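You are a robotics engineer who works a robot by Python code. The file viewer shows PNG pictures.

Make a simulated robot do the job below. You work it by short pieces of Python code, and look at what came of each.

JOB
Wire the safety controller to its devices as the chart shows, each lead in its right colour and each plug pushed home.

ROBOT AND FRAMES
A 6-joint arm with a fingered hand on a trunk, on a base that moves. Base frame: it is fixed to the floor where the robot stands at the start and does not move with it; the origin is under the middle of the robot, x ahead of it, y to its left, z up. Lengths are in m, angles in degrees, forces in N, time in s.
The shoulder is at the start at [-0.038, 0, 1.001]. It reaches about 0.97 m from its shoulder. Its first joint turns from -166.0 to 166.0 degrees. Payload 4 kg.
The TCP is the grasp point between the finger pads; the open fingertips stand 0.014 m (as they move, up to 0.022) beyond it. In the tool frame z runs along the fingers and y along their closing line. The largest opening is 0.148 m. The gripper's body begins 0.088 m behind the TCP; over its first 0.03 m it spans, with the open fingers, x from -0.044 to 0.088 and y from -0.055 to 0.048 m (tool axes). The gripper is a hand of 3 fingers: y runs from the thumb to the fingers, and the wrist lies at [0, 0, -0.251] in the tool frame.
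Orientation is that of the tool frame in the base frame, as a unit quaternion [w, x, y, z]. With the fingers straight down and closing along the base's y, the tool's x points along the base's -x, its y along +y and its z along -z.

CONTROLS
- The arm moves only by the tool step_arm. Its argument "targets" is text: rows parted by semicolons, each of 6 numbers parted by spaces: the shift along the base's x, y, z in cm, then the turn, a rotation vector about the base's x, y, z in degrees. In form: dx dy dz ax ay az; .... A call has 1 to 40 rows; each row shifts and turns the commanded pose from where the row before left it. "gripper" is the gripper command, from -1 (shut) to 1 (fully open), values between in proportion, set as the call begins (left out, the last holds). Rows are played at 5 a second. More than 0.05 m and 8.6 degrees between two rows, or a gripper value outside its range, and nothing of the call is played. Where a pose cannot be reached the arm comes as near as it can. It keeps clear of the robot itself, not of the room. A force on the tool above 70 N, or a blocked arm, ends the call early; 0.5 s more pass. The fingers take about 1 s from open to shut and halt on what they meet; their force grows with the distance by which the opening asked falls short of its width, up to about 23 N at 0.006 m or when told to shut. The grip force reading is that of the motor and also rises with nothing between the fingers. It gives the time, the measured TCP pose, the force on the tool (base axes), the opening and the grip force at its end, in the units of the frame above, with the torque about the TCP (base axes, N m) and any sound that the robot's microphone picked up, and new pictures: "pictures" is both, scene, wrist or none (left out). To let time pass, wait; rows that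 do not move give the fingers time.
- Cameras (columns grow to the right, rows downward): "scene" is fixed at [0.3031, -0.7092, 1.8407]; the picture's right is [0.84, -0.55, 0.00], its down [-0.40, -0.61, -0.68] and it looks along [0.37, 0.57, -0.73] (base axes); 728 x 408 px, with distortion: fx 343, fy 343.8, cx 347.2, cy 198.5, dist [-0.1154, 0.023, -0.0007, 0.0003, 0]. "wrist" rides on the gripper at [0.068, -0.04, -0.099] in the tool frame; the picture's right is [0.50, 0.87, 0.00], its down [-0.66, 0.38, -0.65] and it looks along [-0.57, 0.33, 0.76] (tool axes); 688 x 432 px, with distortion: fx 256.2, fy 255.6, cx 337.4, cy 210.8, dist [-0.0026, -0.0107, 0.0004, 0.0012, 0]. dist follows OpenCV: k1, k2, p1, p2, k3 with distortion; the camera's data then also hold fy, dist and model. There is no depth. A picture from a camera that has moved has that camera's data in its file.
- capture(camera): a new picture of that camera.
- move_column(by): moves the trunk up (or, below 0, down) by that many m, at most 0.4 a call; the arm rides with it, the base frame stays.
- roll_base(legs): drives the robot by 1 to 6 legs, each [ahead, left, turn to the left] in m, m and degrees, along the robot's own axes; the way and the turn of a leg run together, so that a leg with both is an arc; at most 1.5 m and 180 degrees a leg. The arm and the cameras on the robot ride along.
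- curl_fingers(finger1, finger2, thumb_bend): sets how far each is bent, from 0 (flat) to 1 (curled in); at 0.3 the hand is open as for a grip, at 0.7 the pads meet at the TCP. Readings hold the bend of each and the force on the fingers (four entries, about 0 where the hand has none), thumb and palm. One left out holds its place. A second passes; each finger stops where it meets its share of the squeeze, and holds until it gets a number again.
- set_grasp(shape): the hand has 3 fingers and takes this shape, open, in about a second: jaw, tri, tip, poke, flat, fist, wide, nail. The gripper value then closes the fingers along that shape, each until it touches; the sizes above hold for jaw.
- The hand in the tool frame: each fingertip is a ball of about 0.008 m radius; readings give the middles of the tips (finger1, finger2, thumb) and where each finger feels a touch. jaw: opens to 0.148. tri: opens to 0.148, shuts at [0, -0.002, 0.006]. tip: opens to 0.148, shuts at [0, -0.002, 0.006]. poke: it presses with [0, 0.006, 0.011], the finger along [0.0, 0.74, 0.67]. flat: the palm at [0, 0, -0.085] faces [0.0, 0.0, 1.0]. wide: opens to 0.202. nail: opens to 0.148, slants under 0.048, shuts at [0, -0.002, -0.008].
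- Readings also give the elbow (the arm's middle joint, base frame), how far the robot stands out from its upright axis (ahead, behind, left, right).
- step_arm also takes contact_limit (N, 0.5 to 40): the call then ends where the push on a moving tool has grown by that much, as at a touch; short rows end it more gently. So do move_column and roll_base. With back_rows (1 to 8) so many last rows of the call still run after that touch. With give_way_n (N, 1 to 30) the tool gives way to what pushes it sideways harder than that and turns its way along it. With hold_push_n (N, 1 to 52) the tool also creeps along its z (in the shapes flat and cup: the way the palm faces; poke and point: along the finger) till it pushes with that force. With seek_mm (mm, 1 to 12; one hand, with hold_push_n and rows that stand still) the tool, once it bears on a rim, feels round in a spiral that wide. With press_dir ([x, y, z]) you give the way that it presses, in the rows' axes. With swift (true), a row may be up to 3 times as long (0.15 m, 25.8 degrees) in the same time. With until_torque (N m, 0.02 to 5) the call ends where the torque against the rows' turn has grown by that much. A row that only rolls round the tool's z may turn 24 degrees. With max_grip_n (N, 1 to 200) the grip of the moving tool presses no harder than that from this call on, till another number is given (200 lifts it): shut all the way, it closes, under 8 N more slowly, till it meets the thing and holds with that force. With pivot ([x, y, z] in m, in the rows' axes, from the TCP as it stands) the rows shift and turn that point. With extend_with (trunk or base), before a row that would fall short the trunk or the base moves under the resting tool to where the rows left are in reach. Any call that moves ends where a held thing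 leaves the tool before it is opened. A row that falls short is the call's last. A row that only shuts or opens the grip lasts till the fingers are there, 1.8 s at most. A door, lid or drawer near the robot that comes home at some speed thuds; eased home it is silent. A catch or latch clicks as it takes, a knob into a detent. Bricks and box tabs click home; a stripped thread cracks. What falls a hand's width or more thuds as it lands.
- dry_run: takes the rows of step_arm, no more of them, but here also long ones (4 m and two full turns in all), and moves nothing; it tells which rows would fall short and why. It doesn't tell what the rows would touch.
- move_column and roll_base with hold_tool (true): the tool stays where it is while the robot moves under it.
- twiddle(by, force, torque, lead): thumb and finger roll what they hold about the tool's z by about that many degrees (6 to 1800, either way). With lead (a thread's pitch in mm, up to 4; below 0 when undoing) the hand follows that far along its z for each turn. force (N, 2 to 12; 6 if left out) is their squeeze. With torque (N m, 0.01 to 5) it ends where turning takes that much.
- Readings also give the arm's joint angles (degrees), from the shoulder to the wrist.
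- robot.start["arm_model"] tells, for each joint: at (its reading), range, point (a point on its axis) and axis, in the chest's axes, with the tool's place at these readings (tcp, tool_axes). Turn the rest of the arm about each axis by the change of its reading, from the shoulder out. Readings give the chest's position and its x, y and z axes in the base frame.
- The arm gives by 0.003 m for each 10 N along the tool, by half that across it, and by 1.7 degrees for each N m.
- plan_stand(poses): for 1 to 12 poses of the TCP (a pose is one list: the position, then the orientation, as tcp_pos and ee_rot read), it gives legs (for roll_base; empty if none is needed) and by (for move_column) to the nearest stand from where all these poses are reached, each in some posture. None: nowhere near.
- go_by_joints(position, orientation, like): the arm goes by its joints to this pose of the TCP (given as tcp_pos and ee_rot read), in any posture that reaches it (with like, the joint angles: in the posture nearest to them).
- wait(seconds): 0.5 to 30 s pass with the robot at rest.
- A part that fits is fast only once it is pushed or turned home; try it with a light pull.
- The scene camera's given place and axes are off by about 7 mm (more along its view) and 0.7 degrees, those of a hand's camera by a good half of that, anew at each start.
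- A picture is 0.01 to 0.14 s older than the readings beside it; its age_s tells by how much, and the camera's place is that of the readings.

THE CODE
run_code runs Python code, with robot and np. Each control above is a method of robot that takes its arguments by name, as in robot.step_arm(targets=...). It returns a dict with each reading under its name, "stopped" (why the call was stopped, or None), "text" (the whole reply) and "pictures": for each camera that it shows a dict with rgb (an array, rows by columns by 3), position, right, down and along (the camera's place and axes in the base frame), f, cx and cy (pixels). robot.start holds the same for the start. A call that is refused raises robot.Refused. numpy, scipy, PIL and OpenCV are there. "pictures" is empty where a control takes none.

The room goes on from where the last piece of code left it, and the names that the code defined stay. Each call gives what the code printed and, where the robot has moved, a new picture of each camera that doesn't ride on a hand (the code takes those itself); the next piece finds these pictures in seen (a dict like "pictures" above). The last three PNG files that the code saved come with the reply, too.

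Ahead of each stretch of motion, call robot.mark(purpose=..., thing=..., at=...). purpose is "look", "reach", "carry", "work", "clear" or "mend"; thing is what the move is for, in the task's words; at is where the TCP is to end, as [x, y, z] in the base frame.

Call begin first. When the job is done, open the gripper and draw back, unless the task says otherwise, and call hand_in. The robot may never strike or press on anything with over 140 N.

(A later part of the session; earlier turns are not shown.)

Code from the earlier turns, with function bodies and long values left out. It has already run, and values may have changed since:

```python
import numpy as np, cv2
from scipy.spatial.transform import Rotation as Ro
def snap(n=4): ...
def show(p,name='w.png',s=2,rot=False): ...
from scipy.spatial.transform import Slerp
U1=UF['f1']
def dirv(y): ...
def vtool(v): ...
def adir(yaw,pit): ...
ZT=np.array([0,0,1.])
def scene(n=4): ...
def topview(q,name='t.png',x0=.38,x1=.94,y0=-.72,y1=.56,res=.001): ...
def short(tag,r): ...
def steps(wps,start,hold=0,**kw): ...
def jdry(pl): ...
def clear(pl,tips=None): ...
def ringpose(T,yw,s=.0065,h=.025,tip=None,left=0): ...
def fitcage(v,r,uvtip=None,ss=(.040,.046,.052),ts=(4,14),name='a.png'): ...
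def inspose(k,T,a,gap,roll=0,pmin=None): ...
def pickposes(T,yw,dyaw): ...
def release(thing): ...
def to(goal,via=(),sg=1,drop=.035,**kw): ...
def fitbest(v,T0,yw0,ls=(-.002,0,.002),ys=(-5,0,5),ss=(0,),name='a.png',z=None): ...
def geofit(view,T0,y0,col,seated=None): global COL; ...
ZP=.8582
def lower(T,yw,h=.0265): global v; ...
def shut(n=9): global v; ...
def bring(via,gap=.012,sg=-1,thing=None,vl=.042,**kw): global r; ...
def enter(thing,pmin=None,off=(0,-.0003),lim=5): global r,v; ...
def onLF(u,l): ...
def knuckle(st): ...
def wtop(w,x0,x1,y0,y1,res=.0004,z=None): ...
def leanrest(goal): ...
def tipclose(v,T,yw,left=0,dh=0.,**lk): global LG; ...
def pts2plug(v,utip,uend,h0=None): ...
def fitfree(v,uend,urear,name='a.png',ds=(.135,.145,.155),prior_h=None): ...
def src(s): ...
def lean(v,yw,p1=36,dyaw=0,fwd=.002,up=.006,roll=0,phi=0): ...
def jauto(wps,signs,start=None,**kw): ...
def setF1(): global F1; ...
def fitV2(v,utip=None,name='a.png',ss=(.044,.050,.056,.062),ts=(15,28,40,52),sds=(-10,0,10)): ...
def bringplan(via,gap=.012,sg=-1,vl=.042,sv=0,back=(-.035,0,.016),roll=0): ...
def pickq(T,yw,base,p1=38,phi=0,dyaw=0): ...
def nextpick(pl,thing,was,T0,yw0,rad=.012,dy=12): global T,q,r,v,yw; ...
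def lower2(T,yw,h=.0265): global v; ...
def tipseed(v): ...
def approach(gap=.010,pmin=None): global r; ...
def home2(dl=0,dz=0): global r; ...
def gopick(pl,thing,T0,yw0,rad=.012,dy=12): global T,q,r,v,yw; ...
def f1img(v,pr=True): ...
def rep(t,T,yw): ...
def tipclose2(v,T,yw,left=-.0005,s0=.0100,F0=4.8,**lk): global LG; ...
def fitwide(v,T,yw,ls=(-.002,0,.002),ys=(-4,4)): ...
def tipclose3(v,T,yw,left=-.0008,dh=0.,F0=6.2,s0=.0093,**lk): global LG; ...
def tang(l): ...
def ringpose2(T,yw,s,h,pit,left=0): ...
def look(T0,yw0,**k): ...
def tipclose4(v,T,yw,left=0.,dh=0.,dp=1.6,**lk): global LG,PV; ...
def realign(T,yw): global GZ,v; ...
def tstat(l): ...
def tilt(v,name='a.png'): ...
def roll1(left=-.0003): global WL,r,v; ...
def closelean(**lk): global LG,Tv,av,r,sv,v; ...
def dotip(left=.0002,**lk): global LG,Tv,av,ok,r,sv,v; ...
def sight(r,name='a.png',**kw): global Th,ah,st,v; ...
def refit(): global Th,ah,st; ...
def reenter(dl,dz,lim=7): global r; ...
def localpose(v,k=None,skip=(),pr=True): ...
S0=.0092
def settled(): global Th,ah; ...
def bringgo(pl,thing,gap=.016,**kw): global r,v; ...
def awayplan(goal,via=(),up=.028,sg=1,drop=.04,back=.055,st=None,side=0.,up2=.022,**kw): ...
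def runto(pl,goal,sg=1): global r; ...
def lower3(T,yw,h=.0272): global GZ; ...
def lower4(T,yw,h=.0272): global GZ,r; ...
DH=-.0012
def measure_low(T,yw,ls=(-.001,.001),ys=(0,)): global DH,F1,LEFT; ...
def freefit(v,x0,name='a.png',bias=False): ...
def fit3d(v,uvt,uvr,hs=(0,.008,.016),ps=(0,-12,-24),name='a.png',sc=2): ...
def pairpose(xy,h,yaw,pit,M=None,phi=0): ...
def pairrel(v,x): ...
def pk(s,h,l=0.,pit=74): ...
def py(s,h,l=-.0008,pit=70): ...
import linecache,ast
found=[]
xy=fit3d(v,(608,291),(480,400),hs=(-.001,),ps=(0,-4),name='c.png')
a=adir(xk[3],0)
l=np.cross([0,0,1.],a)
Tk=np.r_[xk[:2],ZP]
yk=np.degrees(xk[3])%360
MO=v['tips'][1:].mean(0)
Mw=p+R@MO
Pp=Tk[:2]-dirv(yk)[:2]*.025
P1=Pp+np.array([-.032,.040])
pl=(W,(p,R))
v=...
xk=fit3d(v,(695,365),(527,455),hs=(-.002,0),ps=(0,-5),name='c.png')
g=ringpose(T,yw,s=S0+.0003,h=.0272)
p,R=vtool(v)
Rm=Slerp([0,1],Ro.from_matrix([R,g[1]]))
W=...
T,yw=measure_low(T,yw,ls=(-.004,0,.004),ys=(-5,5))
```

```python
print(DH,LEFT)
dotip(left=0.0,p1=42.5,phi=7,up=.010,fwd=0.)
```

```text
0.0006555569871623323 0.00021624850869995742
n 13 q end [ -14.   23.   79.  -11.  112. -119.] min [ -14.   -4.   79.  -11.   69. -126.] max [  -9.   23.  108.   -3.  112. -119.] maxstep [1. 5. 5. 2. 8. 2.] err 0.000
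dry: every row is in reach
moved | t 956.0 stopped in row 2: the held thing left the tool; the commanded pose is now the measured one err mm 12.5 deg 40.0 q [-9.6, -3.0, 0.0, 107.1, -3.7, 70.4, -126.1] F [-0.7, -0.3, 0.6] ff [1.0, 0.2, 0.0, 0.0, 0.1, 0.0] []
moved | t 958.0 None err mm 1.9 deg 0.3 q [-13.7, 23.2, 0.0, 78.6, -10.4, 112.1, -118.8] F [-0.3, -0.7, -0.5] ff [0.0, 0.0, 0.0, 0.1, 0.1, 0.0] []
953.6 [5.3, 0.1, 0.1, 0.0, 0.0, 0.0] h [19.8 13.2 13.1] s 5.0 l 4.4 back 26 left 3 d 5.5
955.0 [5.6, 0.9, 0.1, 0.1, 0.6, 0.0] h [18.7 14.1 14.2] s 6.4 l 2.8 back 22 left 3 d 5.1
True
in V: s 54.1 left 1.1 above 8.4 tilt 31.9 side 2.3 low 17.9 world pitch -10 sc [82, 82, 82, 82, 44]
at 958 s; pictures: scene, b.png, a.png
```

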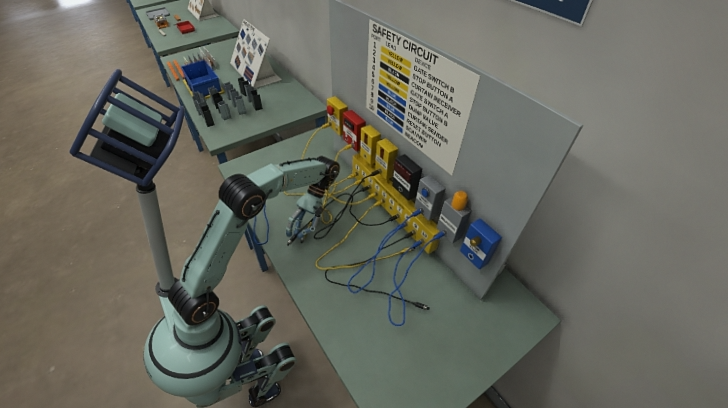

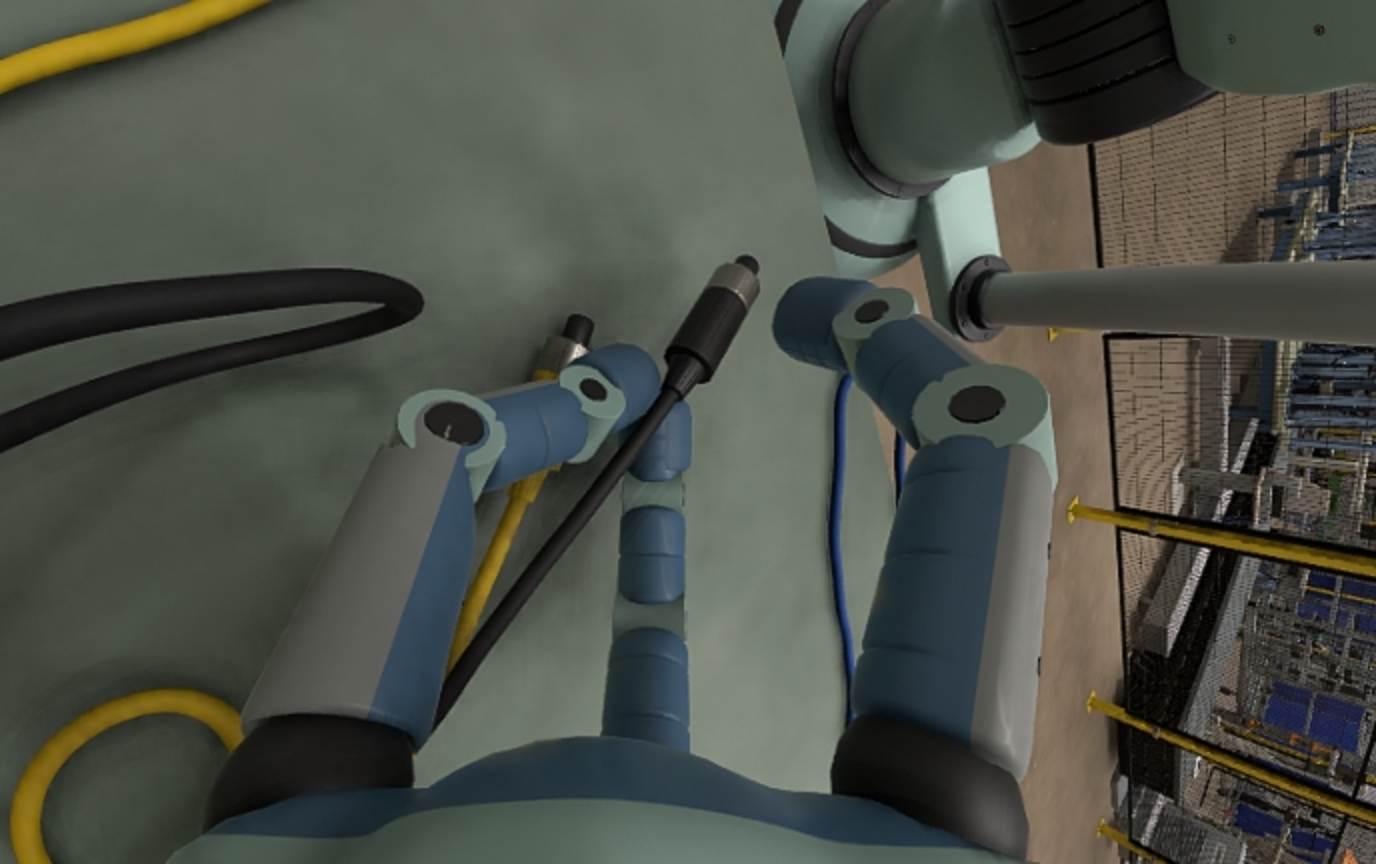

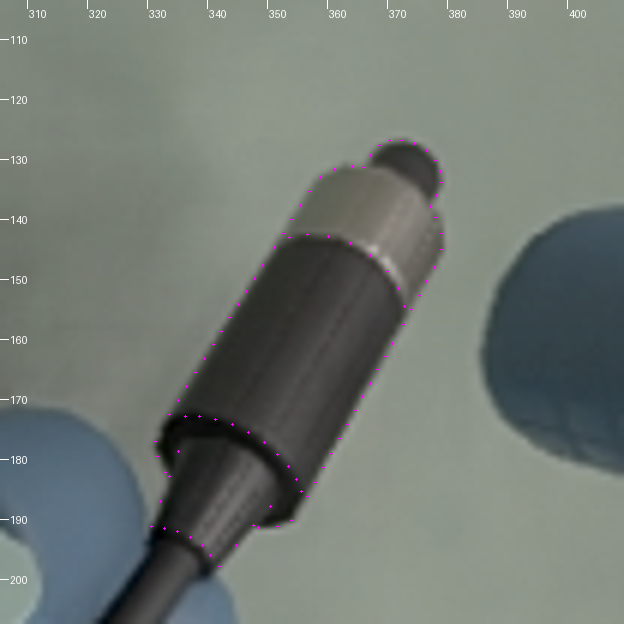

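```python
r=shut(12);Th,ah=fitcage(v,r,ss=(.046,.050,.054,.058),ts=(2,12));q=scene();topview(q,'t.png')
```

```text
960.8 [12.0, 0.0, 0.1, 0.0, 0.0, 0.0] [[0.0165, 0.0085, 0.0059], [-0.003, 0.0036, 0.0081], [0.0003, -0.0016, 0.0061]] [-0.6, 0.8, 0.1] 14.3
cage: tip [0.0132 0.0054 0.058 ] tilt 8.1 side 3.9 s 50.8 off l 1.1 h 1.2 sc [(40, 51), (40, 51), (40, 51), (40, 51), (38, 51)]
at 961 s; pictures: scene, b.png, a.png, t.png
```

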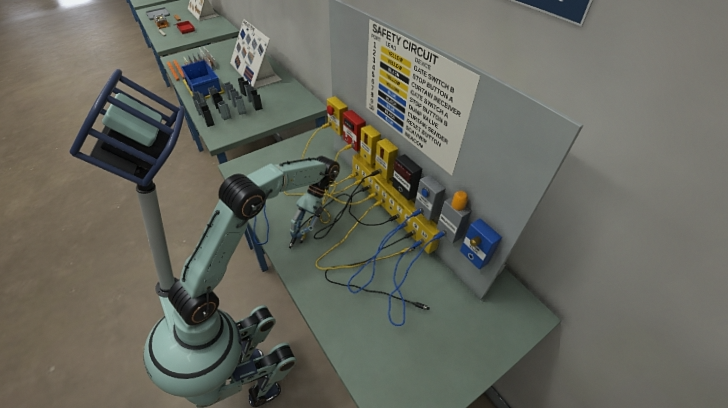

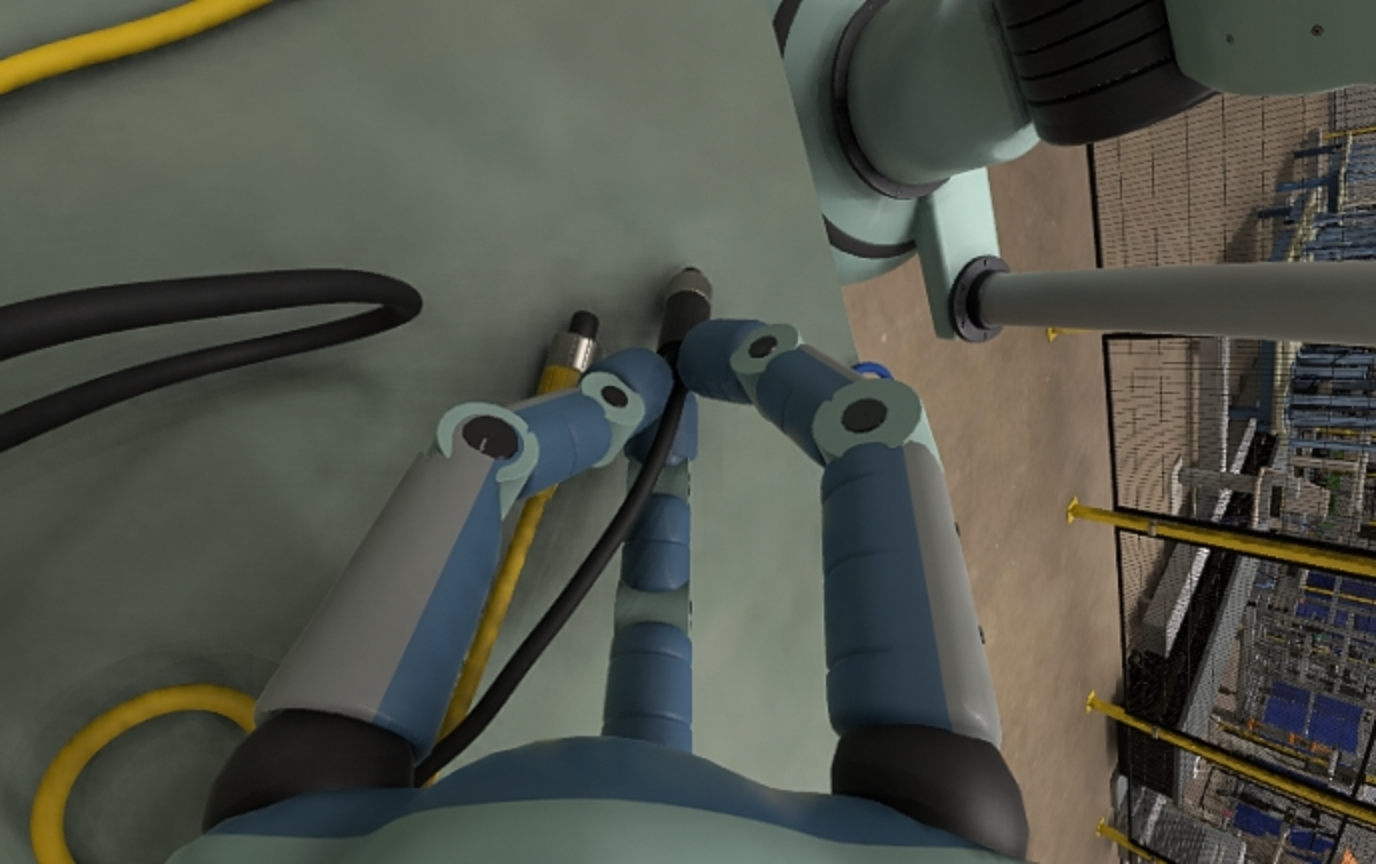

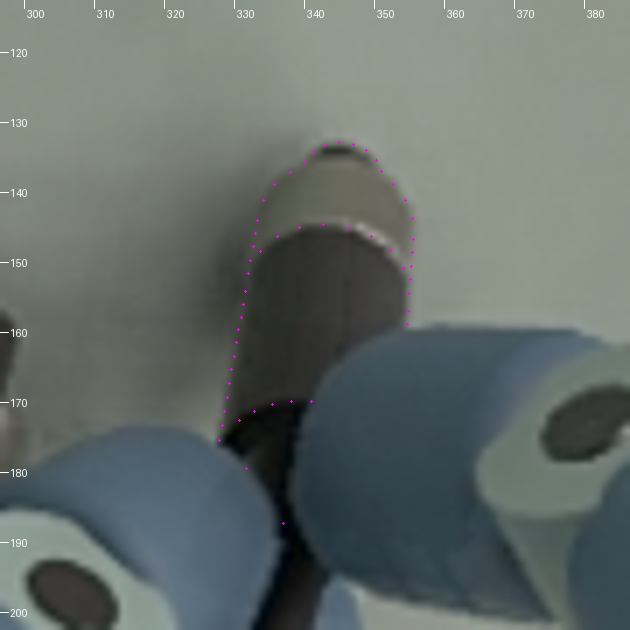

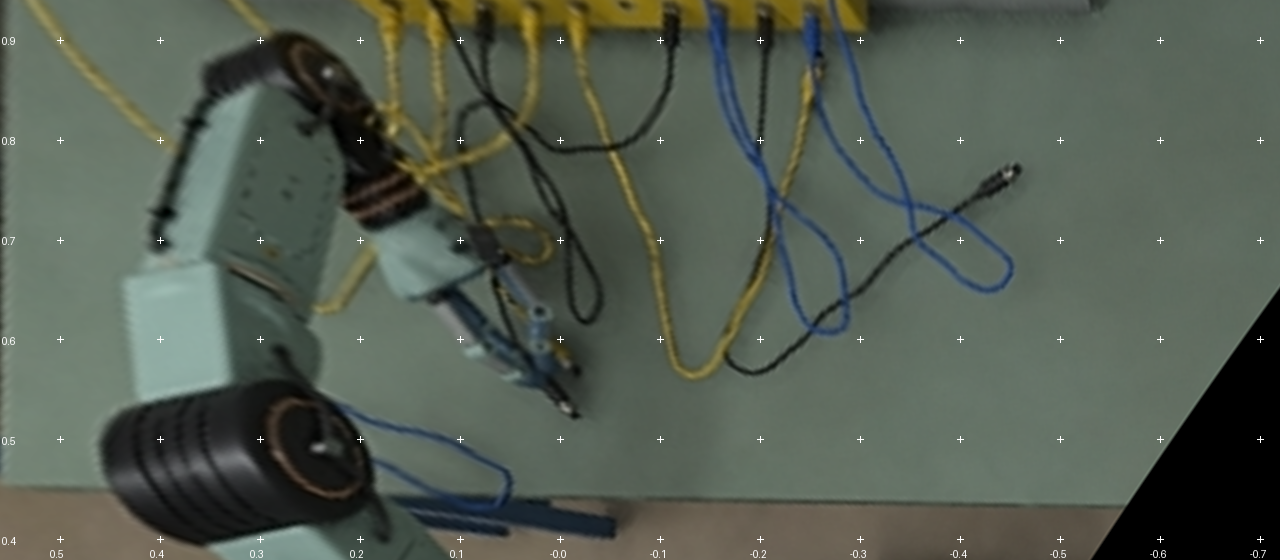

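```python
k='sender';p,R=vtool(v)
pl=bringplan([list(p+[0.004,.004,.05]),[0.625,0.05,1.02],[0.70,0.068,1.07]],gap=.016,vl=.045,back=(-.035,0,.02))
print([np.round(x[0],3).tolist() for x in pl[0]])
```

```text
rows 31 q end [-21.   0. 112.  45. -38.  20.] J4 [-10, -8, -6, -4, -2, -1, 1, 3, 5, 7, 9, 11, 14, 16, 18, 20, 22, 24, 27, 29, 31, 33, 33, 33, 33, 35, 38, 40, 43, 45, 45] J5 [110, 106, 102, 97, 93, 88, 84, 79, 75, 70, 65, 60, 55, 50, 45, 40, 34, 29, 24, 18, 13, 7, 2, -4, -10, -15, -21, -27, -33, -39, -38] J6 range -117.0 20.0 pitch [45, 51, 57, 63, 69, 75, 80, 84, 82, 78, 73, 68, 63, 58, 53, 48, 44, 40, 36, 32, 29, 25, 23, 20, 18, 16, 13, 11, 10, 8, 8]
max x [0.785, 0.768, 0.75, 0.731, 0.711, 0.692, 0.673, 0.655, 0.65, 0.653, 0.656, 0.658, 0.66, 0.661, 0.664, 0.669, 0.674, 0.68, 0.689, 0.699, 0.71, 0.721, 0.734, 0.747, 0.76, 0.774, 0.787, 0.8, 0.813, 0.828, 0.845] 
lowest mm [18, 27, 37, 47, 57, 67, 76, 85, 95, 105, 115, 125, 135, 145, 154, 162, 165, 166, 169, 171, 175, 176, 174, 170, 167, 165, 163, 159, 155, 150, 149]
[[0.572, 0.01, 0.886], [0.573, 0.01, 0.896], [0.574, 0.011, 0.906], [0.575, 0.012, 0.916], [0.576, 0.013, 0.927], [0.579, 0.016, 0.936], [0.584, 0.019, 0.945], [0.589, 0.023, 0.954], [0.594, 0.027, 0.964], [0.599, 0.031, 0.973], [0.604, 0.035, 0.983], [0.61, 0.039, 0.992], [0.615, 0.043, 1.002], [0.621, 0.047, 1.012], [0.628, 0.05, 1.021], [0.638, 0.053, 1.028], [0.648, 0.055, 1.035], [0.658, 0.058, 1.042], [0.669, 0.06, 1.049], [0.679, 0.063, 1.056], [0.69, 0.066, 1.063], [0.701, 0.068, 1.067], [0.714, 0.069, 1.067], [0.727, 0.07, 1.064], [0.741, 0.07, 1.061], [0.754, 0.071, 1.058], [0.767, 0.072, 1.054], [0.78, 0.072, 1.049], [0.793, 0.072, 1.042], [0.809, 0.072, 1.035], [0.825, 0.072, 1.034]]
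at 961 s; pictures: scene
```

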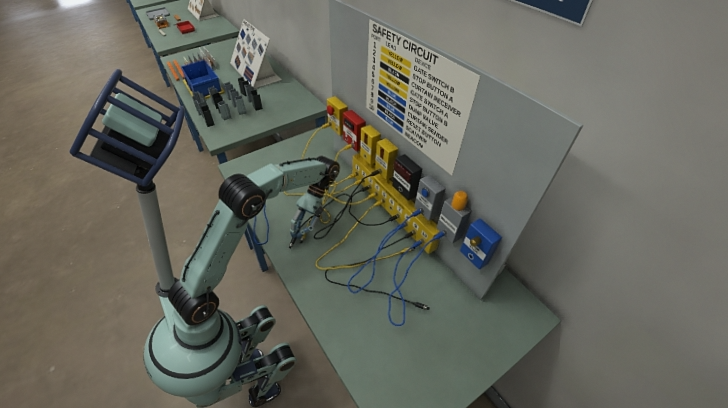

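```python
e=bringgo(pl,'black lead to curtain sender');q=scene();topview(q,'t.png')
```

```text
moved | t 967.6 None err mm 1.1 deg 0.2 q [-21.2, 0.4, 0.0, 112.3, 45.0, -38.1, 19.4] F [-0.4, 0.1, -0.2] ff [10.0, 0.0, 0.0, 0.1, 0.0, 0.1] []
tip tool [ 0.0137 -0.0004  0.0578] uv [338.3 133.4] tilt 4.3 side 9.3 s 0.0511 pinch-axis l 1.1 h -0.1 sc 41.4 52 bias [-0.09]
holes ['sender'] shift [-0.3 -0.5 -0.3] [ 0.  0. -0.] maxres 0.5
ring shift mm [0.05 0.06 0.02] pts [48, 38] score 262
nose rel. hole: in -15.3 left 4.3 up -3.9 mm; axis left 5.5 up -3.9 deg
at 971 s; pictures: scene, b.png, a.png, t.png
```

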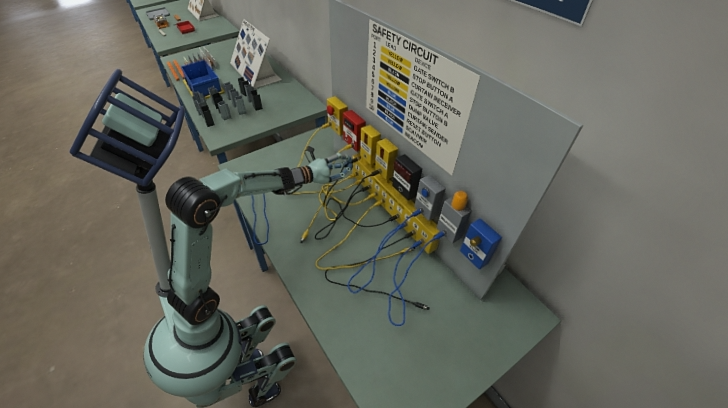

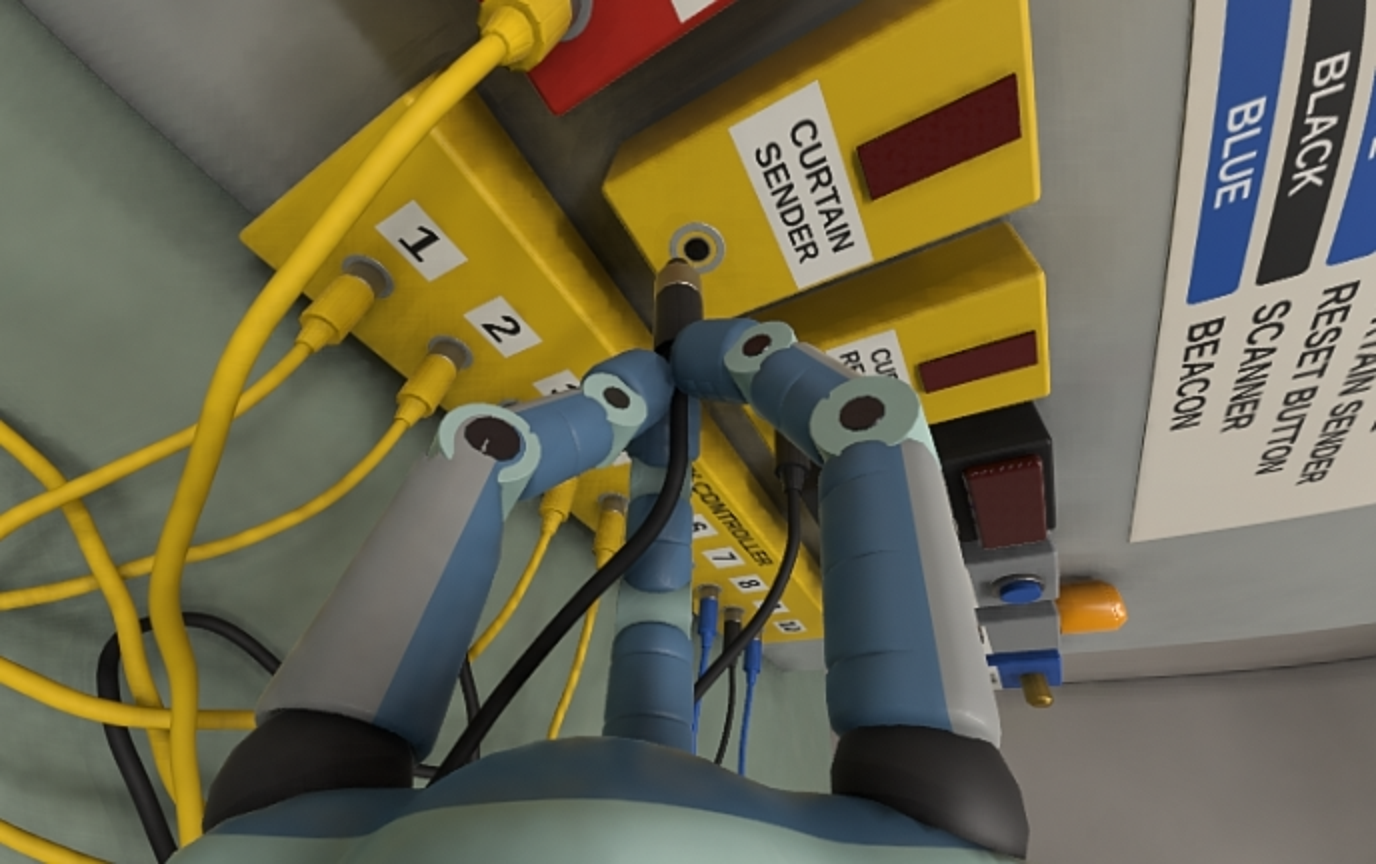

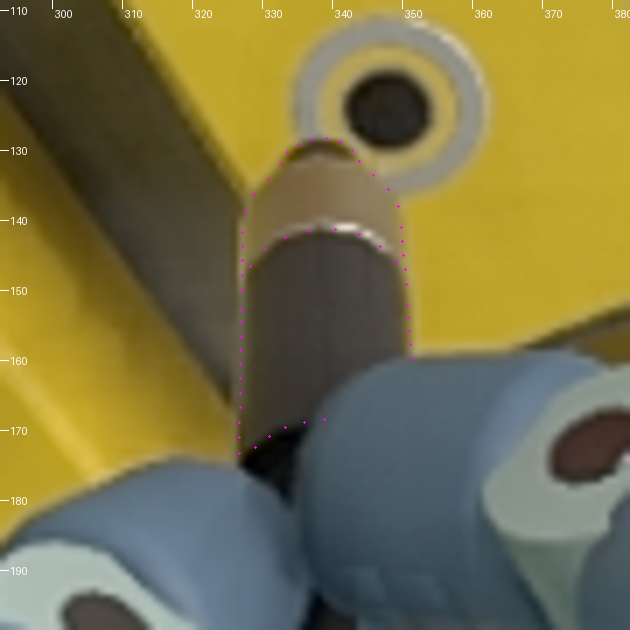

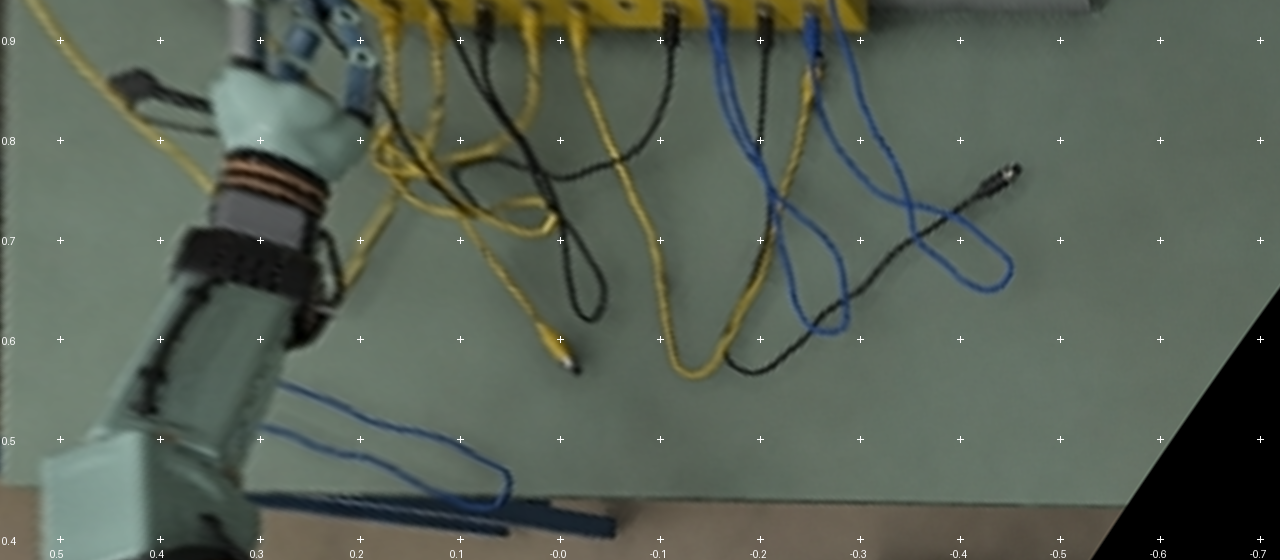

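```python
robot.mark(purpose='work',thing='black lead into curtain sender',at=list(map(float,inspose(k,Th,ah,-.008)[0])))
e=approach(.008,None)
```

```text
approach | t 972.2 stop False F [-0.2, 0.0, 0.4] ff [9.8, 0.1, 0.0, 0.0, 0.0, 0.1] []
[[0.0151, 0.0058, 0.005], [-0.0018, 0.0051, 0.0086], [-0.0001, -0.0011, 0.0064]]
tip tool [ 0.0132 -0.0009  0.0582] uv [337.2 133.4] tilt 3.3 side 9.8 s 0.0515 pinch-axis l 1.4 h -0.2 sc 46.2 52 bias [-0.11]
holes ['sender'] shift [-0.9 -1.9  0.1] [ 0.   -0.   -0.01] maxres 1.9
ring shift mm [-0.07  0.03  0.01] pts [36, 35] score 199
nose rel. hole: in -8.9 left 0.8 up -0.3 mm; axis left 0.3 up -1.0 deg
at 972 s; pictures: scene, b.png, a.png
```

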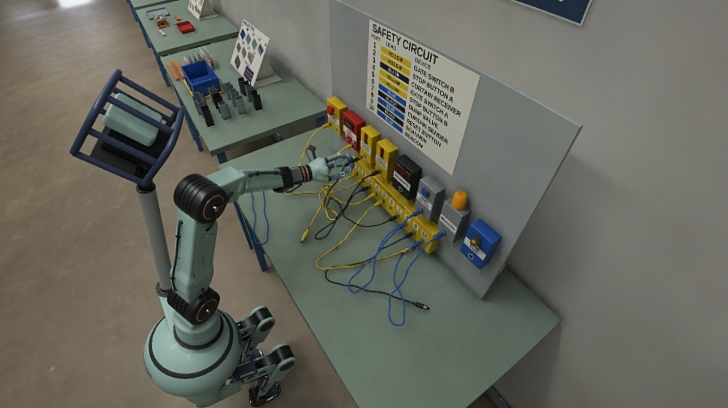

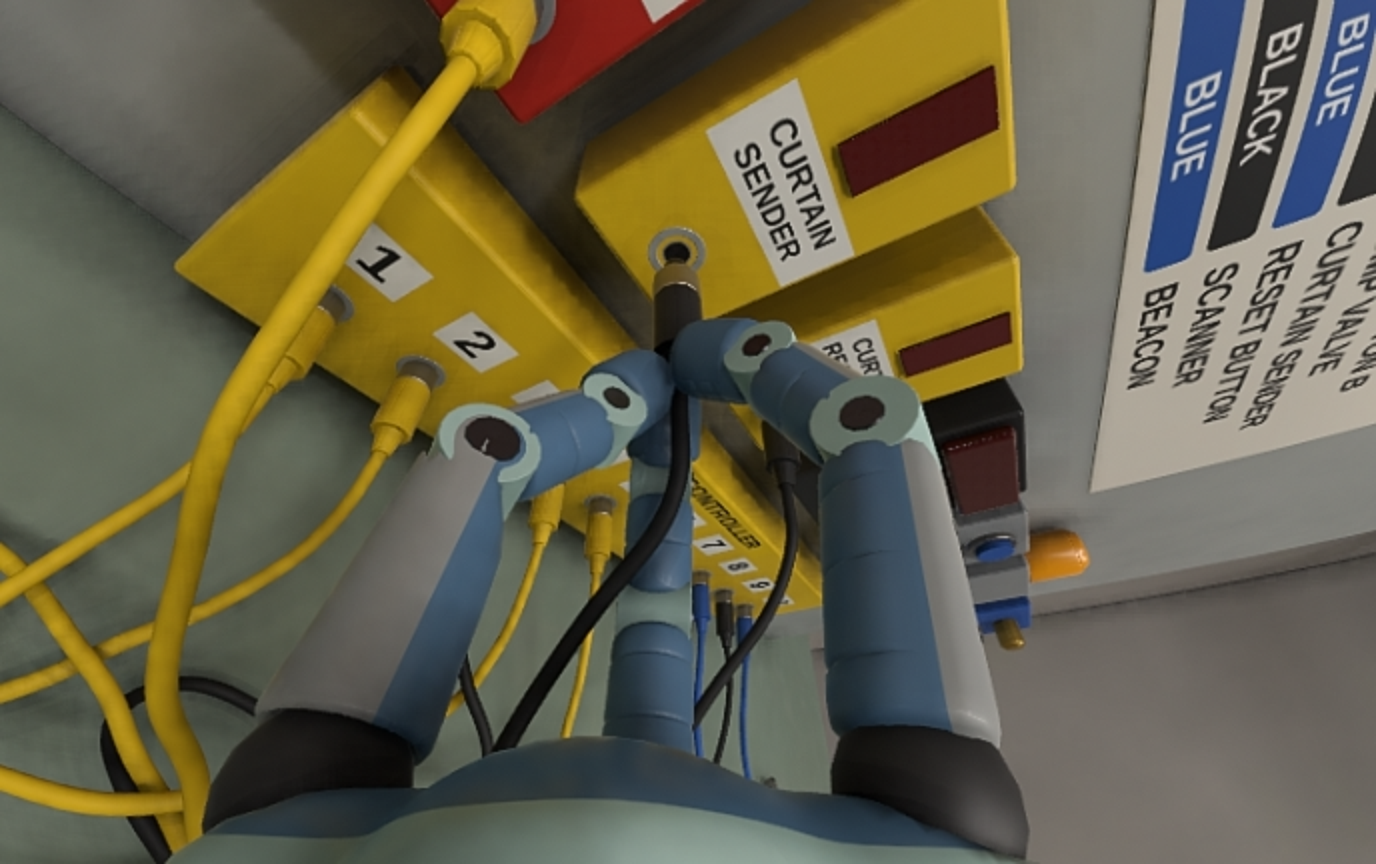

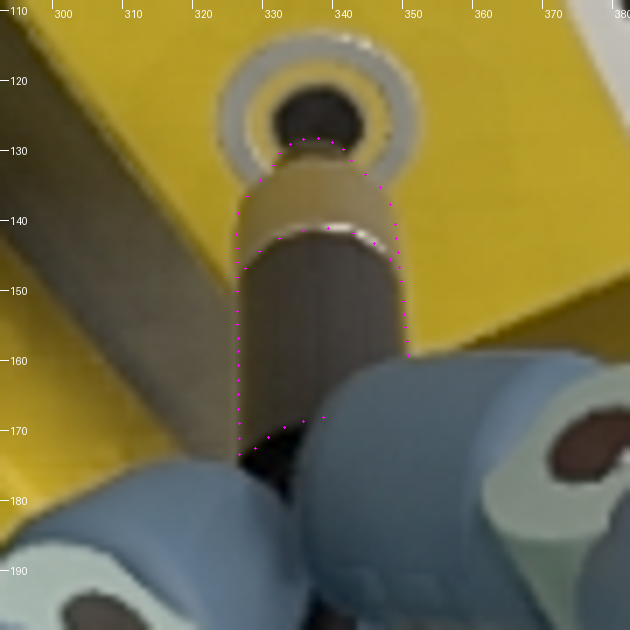

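```python
x_=enter('black lead into curtain sender',None,off=(0,0),lim=6)
```

```text
push 1 | t 974.1 stop True F [0.1, 0.4, 0.7] ff [9.9, 0.1, 0.1, 0.1, 0.0, 0.1] []
no holes
nose rel. hole: in 5.5 left -0.4 up 2.1 mm; axis left -0.0 up 0.1 deg
in socket: depth 4.8 left -0.4 up 0.6 mm, axis left -0.7 up -2.1, sc 38.1 n 43
   f1 s 52.6 left 3.8 up 7.7  to face 47.4
   f2 s 50.6 left -4.5 up -7.4  to face 46.0
   th s 51.8 left 2.0 up -9.0  to face 47.2
at 974 s; pictures: scene, a.png
```

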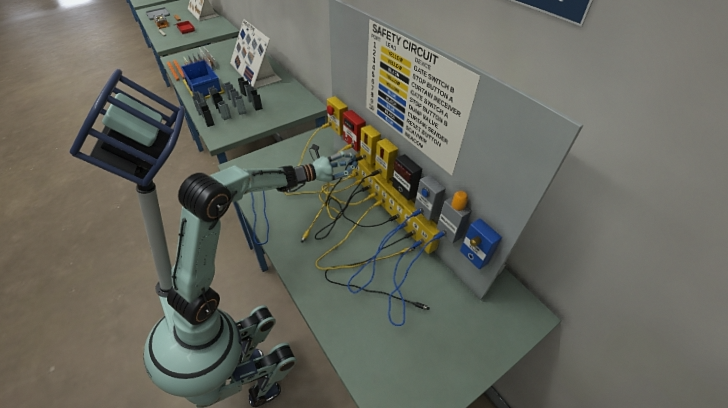

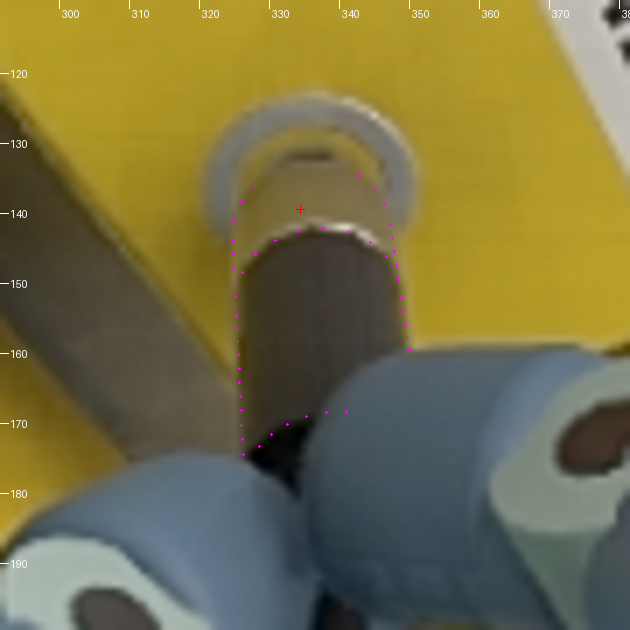

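```python
ok=home2(0,-.0007)
if ok:
    r=release('black lead in curtain sender');q=scene();topview(q,'t.png');v=snap(3);show(v,'b.png')
```

```text
push 2 | t 975.5 stop False F [-15.2, -1.0, -1.0] ff [14.0, 0.1, 0.0, 0.1, 0.1, 0.1] ['heard: snap']
pull -11.0 mm [7.2, 0.7, -0.1] [9.4, 0.0, 0.0, 0.1, 0.0, 0.1]
no holes
nose rel. hole: in 10.0 left 0.3 up -0.7 mm; axis left 0.1 up -0.0 deg
in socket: depth 10.6 left 0.0 up -0.5 mm, axis left -0.1 up 0.4, sc 39.8 n 46
   f1 s 53.4 left 4.3 up 8.3  to face 42.9
   f2 s 52.4 left -3.7 up -6.7  to face 41.8
   th s 53.4 left 2.6 up -8.4  to face 42.8
HOLDS
opened [0.54, 0.64, 0.65] [-0.9, -0.1, -0.2] [0.1, 0.0, 0.0, 0.0, 0.1, 0.0]
at 978 s; pictures: scene, a.png, t.png, b.png
```

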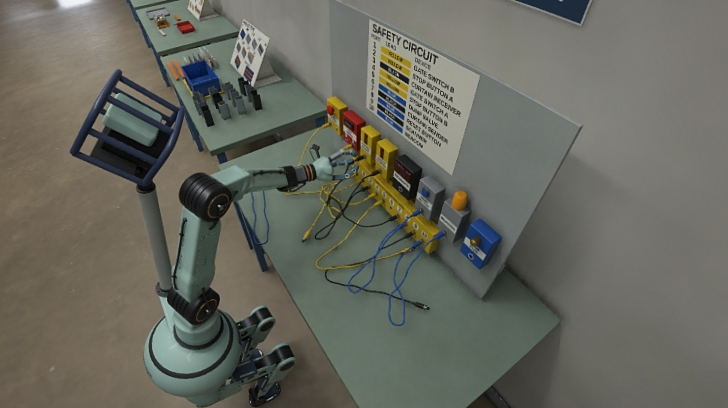

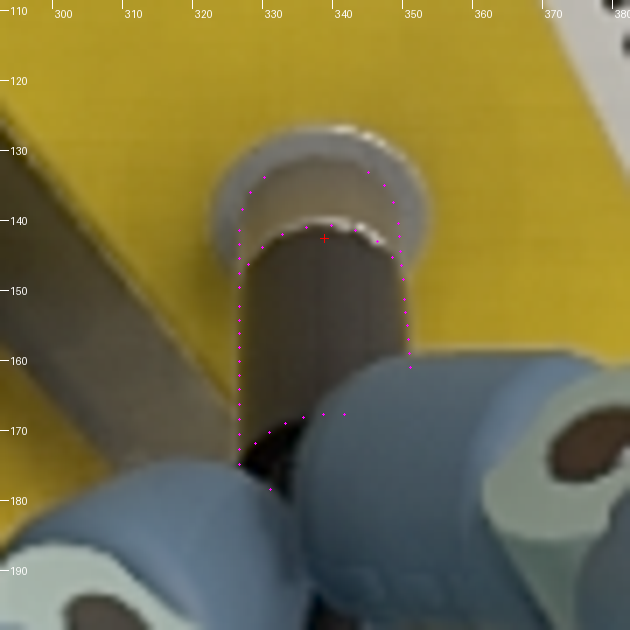

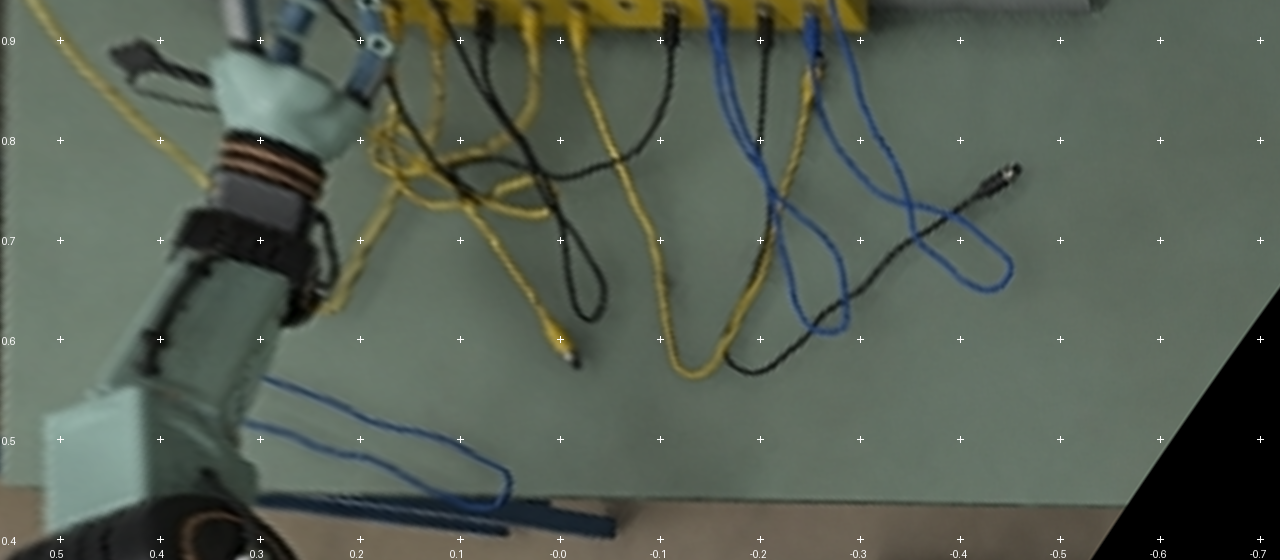

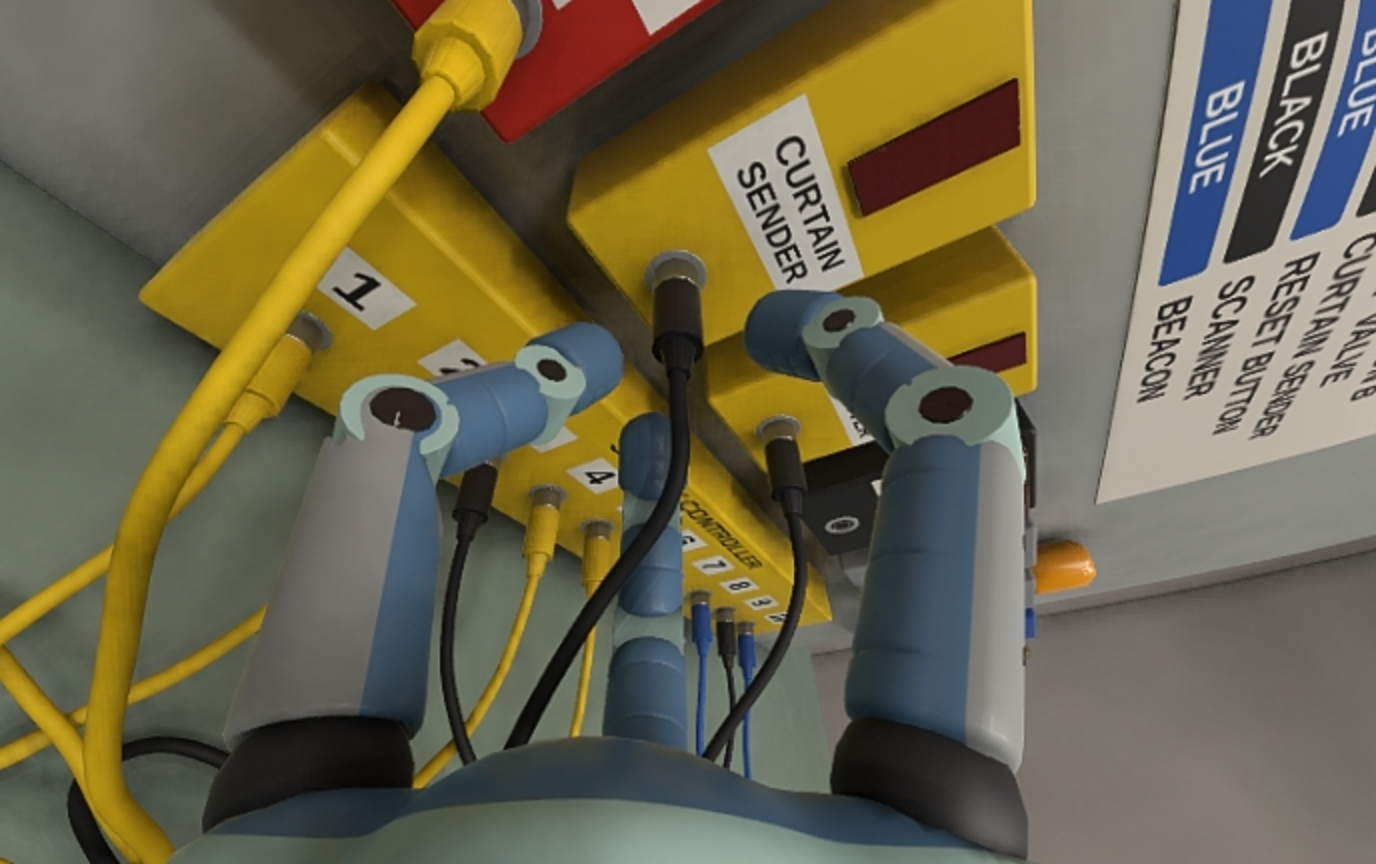

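```python
COL='yellow';T0=np.array([.571,-.016,ZP]);yw0=213.;b=(.1926,-.0435)
for p1,ph in((42,0),(42,10),(46,10),(48,14),(45,18)): print(p1,ph,pickq(T0,yw0,b,p1,ph))
goal=ringpose(T0,yw0,s=.009,h=.045)
pl=awayplan(goal,via=[[0.70,0.06,1.10],[0.63,0.03,1.04]],drop=.05,back=.06,up=.03,up2=.022,side=0.)
```

```text
42 0 ([[-10, 2, 100, -5, 71, -141]], [[-16, 28, 70, -17, 114, -136], [-16, 28, 70, 163, -114, 44]])
42 10 ([[-10, 2, 100, -5, 71, -141]], [[-19, 27, 73, -22, 112, -128], [-19, 27, 73, 158, -112, 52]])
46 10 ([[-10, 2, 100, -5, 71, -141]], [[-19, 24, 76, -22, 108, -128], [-19, 24, 76, 158, -108, 52]])
48 14 ([[-10, 2, 100, -5, 71, -141]], [[-20, 23, 78, -24, 106, -125], [-20, 23, 78, 156, -106, 55]])
45 18 ([[-10, 2, 100, -5, 71, -141]], [[-21, 25, 77, -26, 108, -121], [-21, 25, 77, 154, -108, 59]])
rows 34 q end [ -10.    2.   96.   -5.   75. -141.] J4 [50, 50, 47, 45, 43, 41, 38, 36, 34, 32, 31, 31, 31, 31, 31, 29, 27, 25, 23, 21, 19, 17, 15, 13, 11, 9, 7, 5, 3, 1, -1, -3, -4, -5] J5 [-47, -43, -39, -35, -31, -26, -22, -18, -14, -10, -6, -2, 2, 5, 9, 13, 17, 21, 25, 28, 32, 36, 39, 43, 47, 50, 54, 57, 60, 64, 67, 70, 74, 75] J6 range -141.0 16.0 pitch [3, 4, 5, 6, 7, 8, 10, 11, 13, 14, 16, 17, 19, 22, 25, 27, 30, 33, 36, 40, 43, 47, 51, 55, 60, 64, 68, 72, 77, 81, 85, 89, 85, 82]
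max x [0.863, 0.853, 0.842, 0.83, 0.818, 0.805, 0.792, 0.778, 0.766, 0.755, 0.743, 0.732, 0.721, 0.713, 0.704, 0.696, 0.688, 0.679, 0.67, 0.662, 0.657, 0.655, 0.652, 0.65, 0.648, 0.647, 0.645, 0.647, 0.653, 0.66, 0.666, 0.672, 0.682, 0.69] 
lowest mm [156, 172, 175, 177, 179, 181, 182, 184, 186, 189, 193, 197, 197, 194, 187, 181, 177, 174, 173, 163, 151, 138, 126, 115, 104, 94, 85, 76, 68, 60, 53, 45, 33, 28]
[[0.844, 0.073, 1.05], [0.833, 0.073, 1.064], [0.821, 0.073, 1.07], [0.808, 0.073, 1.075], [0.796, 0.073, 1.08], [0.784, 0.073, 1.084], [0.771, 0.071, 1.087], [0.758, 0.069, 1.089], [0.746, 0.067, 1.091], [0.733, 0.065, 1.094], [0.72, 0.063, 1.096], [0.708, 0.061, 1.098], [0.697, 0.058, 1.096], [0.688, 0.055, 1.089], [0.679, 0.051, 1.082], [0.67, 0.047, 1.074], [0.661, 0.043, 1.066], [0.652, 0.039, 1.059], [0.643, 0.035, 1.051], [0.635, 0.032, 1.043], [0.629, 0.029, 1.033], [0.627, 0.027, 1.022], [0.625, 0.024, 1.01], [0.623, 0.022, 0.999], [0.622, 0.02, 0.988], [0.62, 0.018, 0.977], [0.618, 0.016, 0.966], [0.616, 0.014, 0.955], [0.615, 0.013, 0.944], [0.615, 0.012, 0.933], [0.615, 0.012, 0.923], [0.615, 0.012, 0.912], [0.615, 0.012, 0.901], [0.615, 0.012, 0.896]]
at 978 s; pictures: scene
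```

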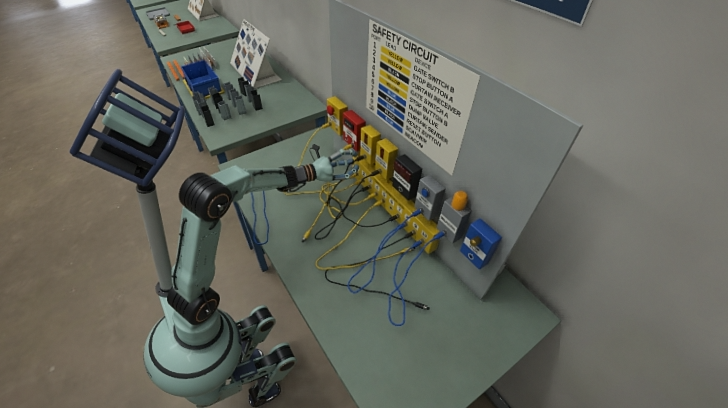

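```python
robot.mark(purpose='reach',thing='yellow lead of port 4',at=list(map(float,goal[0])))
r=runto(pl,goal);setF1();v=snap(3);show(v,'b.png');q=scene();topview(q,'t.png')
```

```text
moved | t 984.9 None err mm 1.2 deg 0.3 q [-10.3, 2.0, 0.0, 95.5, -5.3, 75.7, -141.4] F [1.0, -0.5, -0.3] ff [0.0, 0.0, 0.0, 0.0, 0.0, 0.1] []
at 985 s; pictures: scene, b.png, t.png
```

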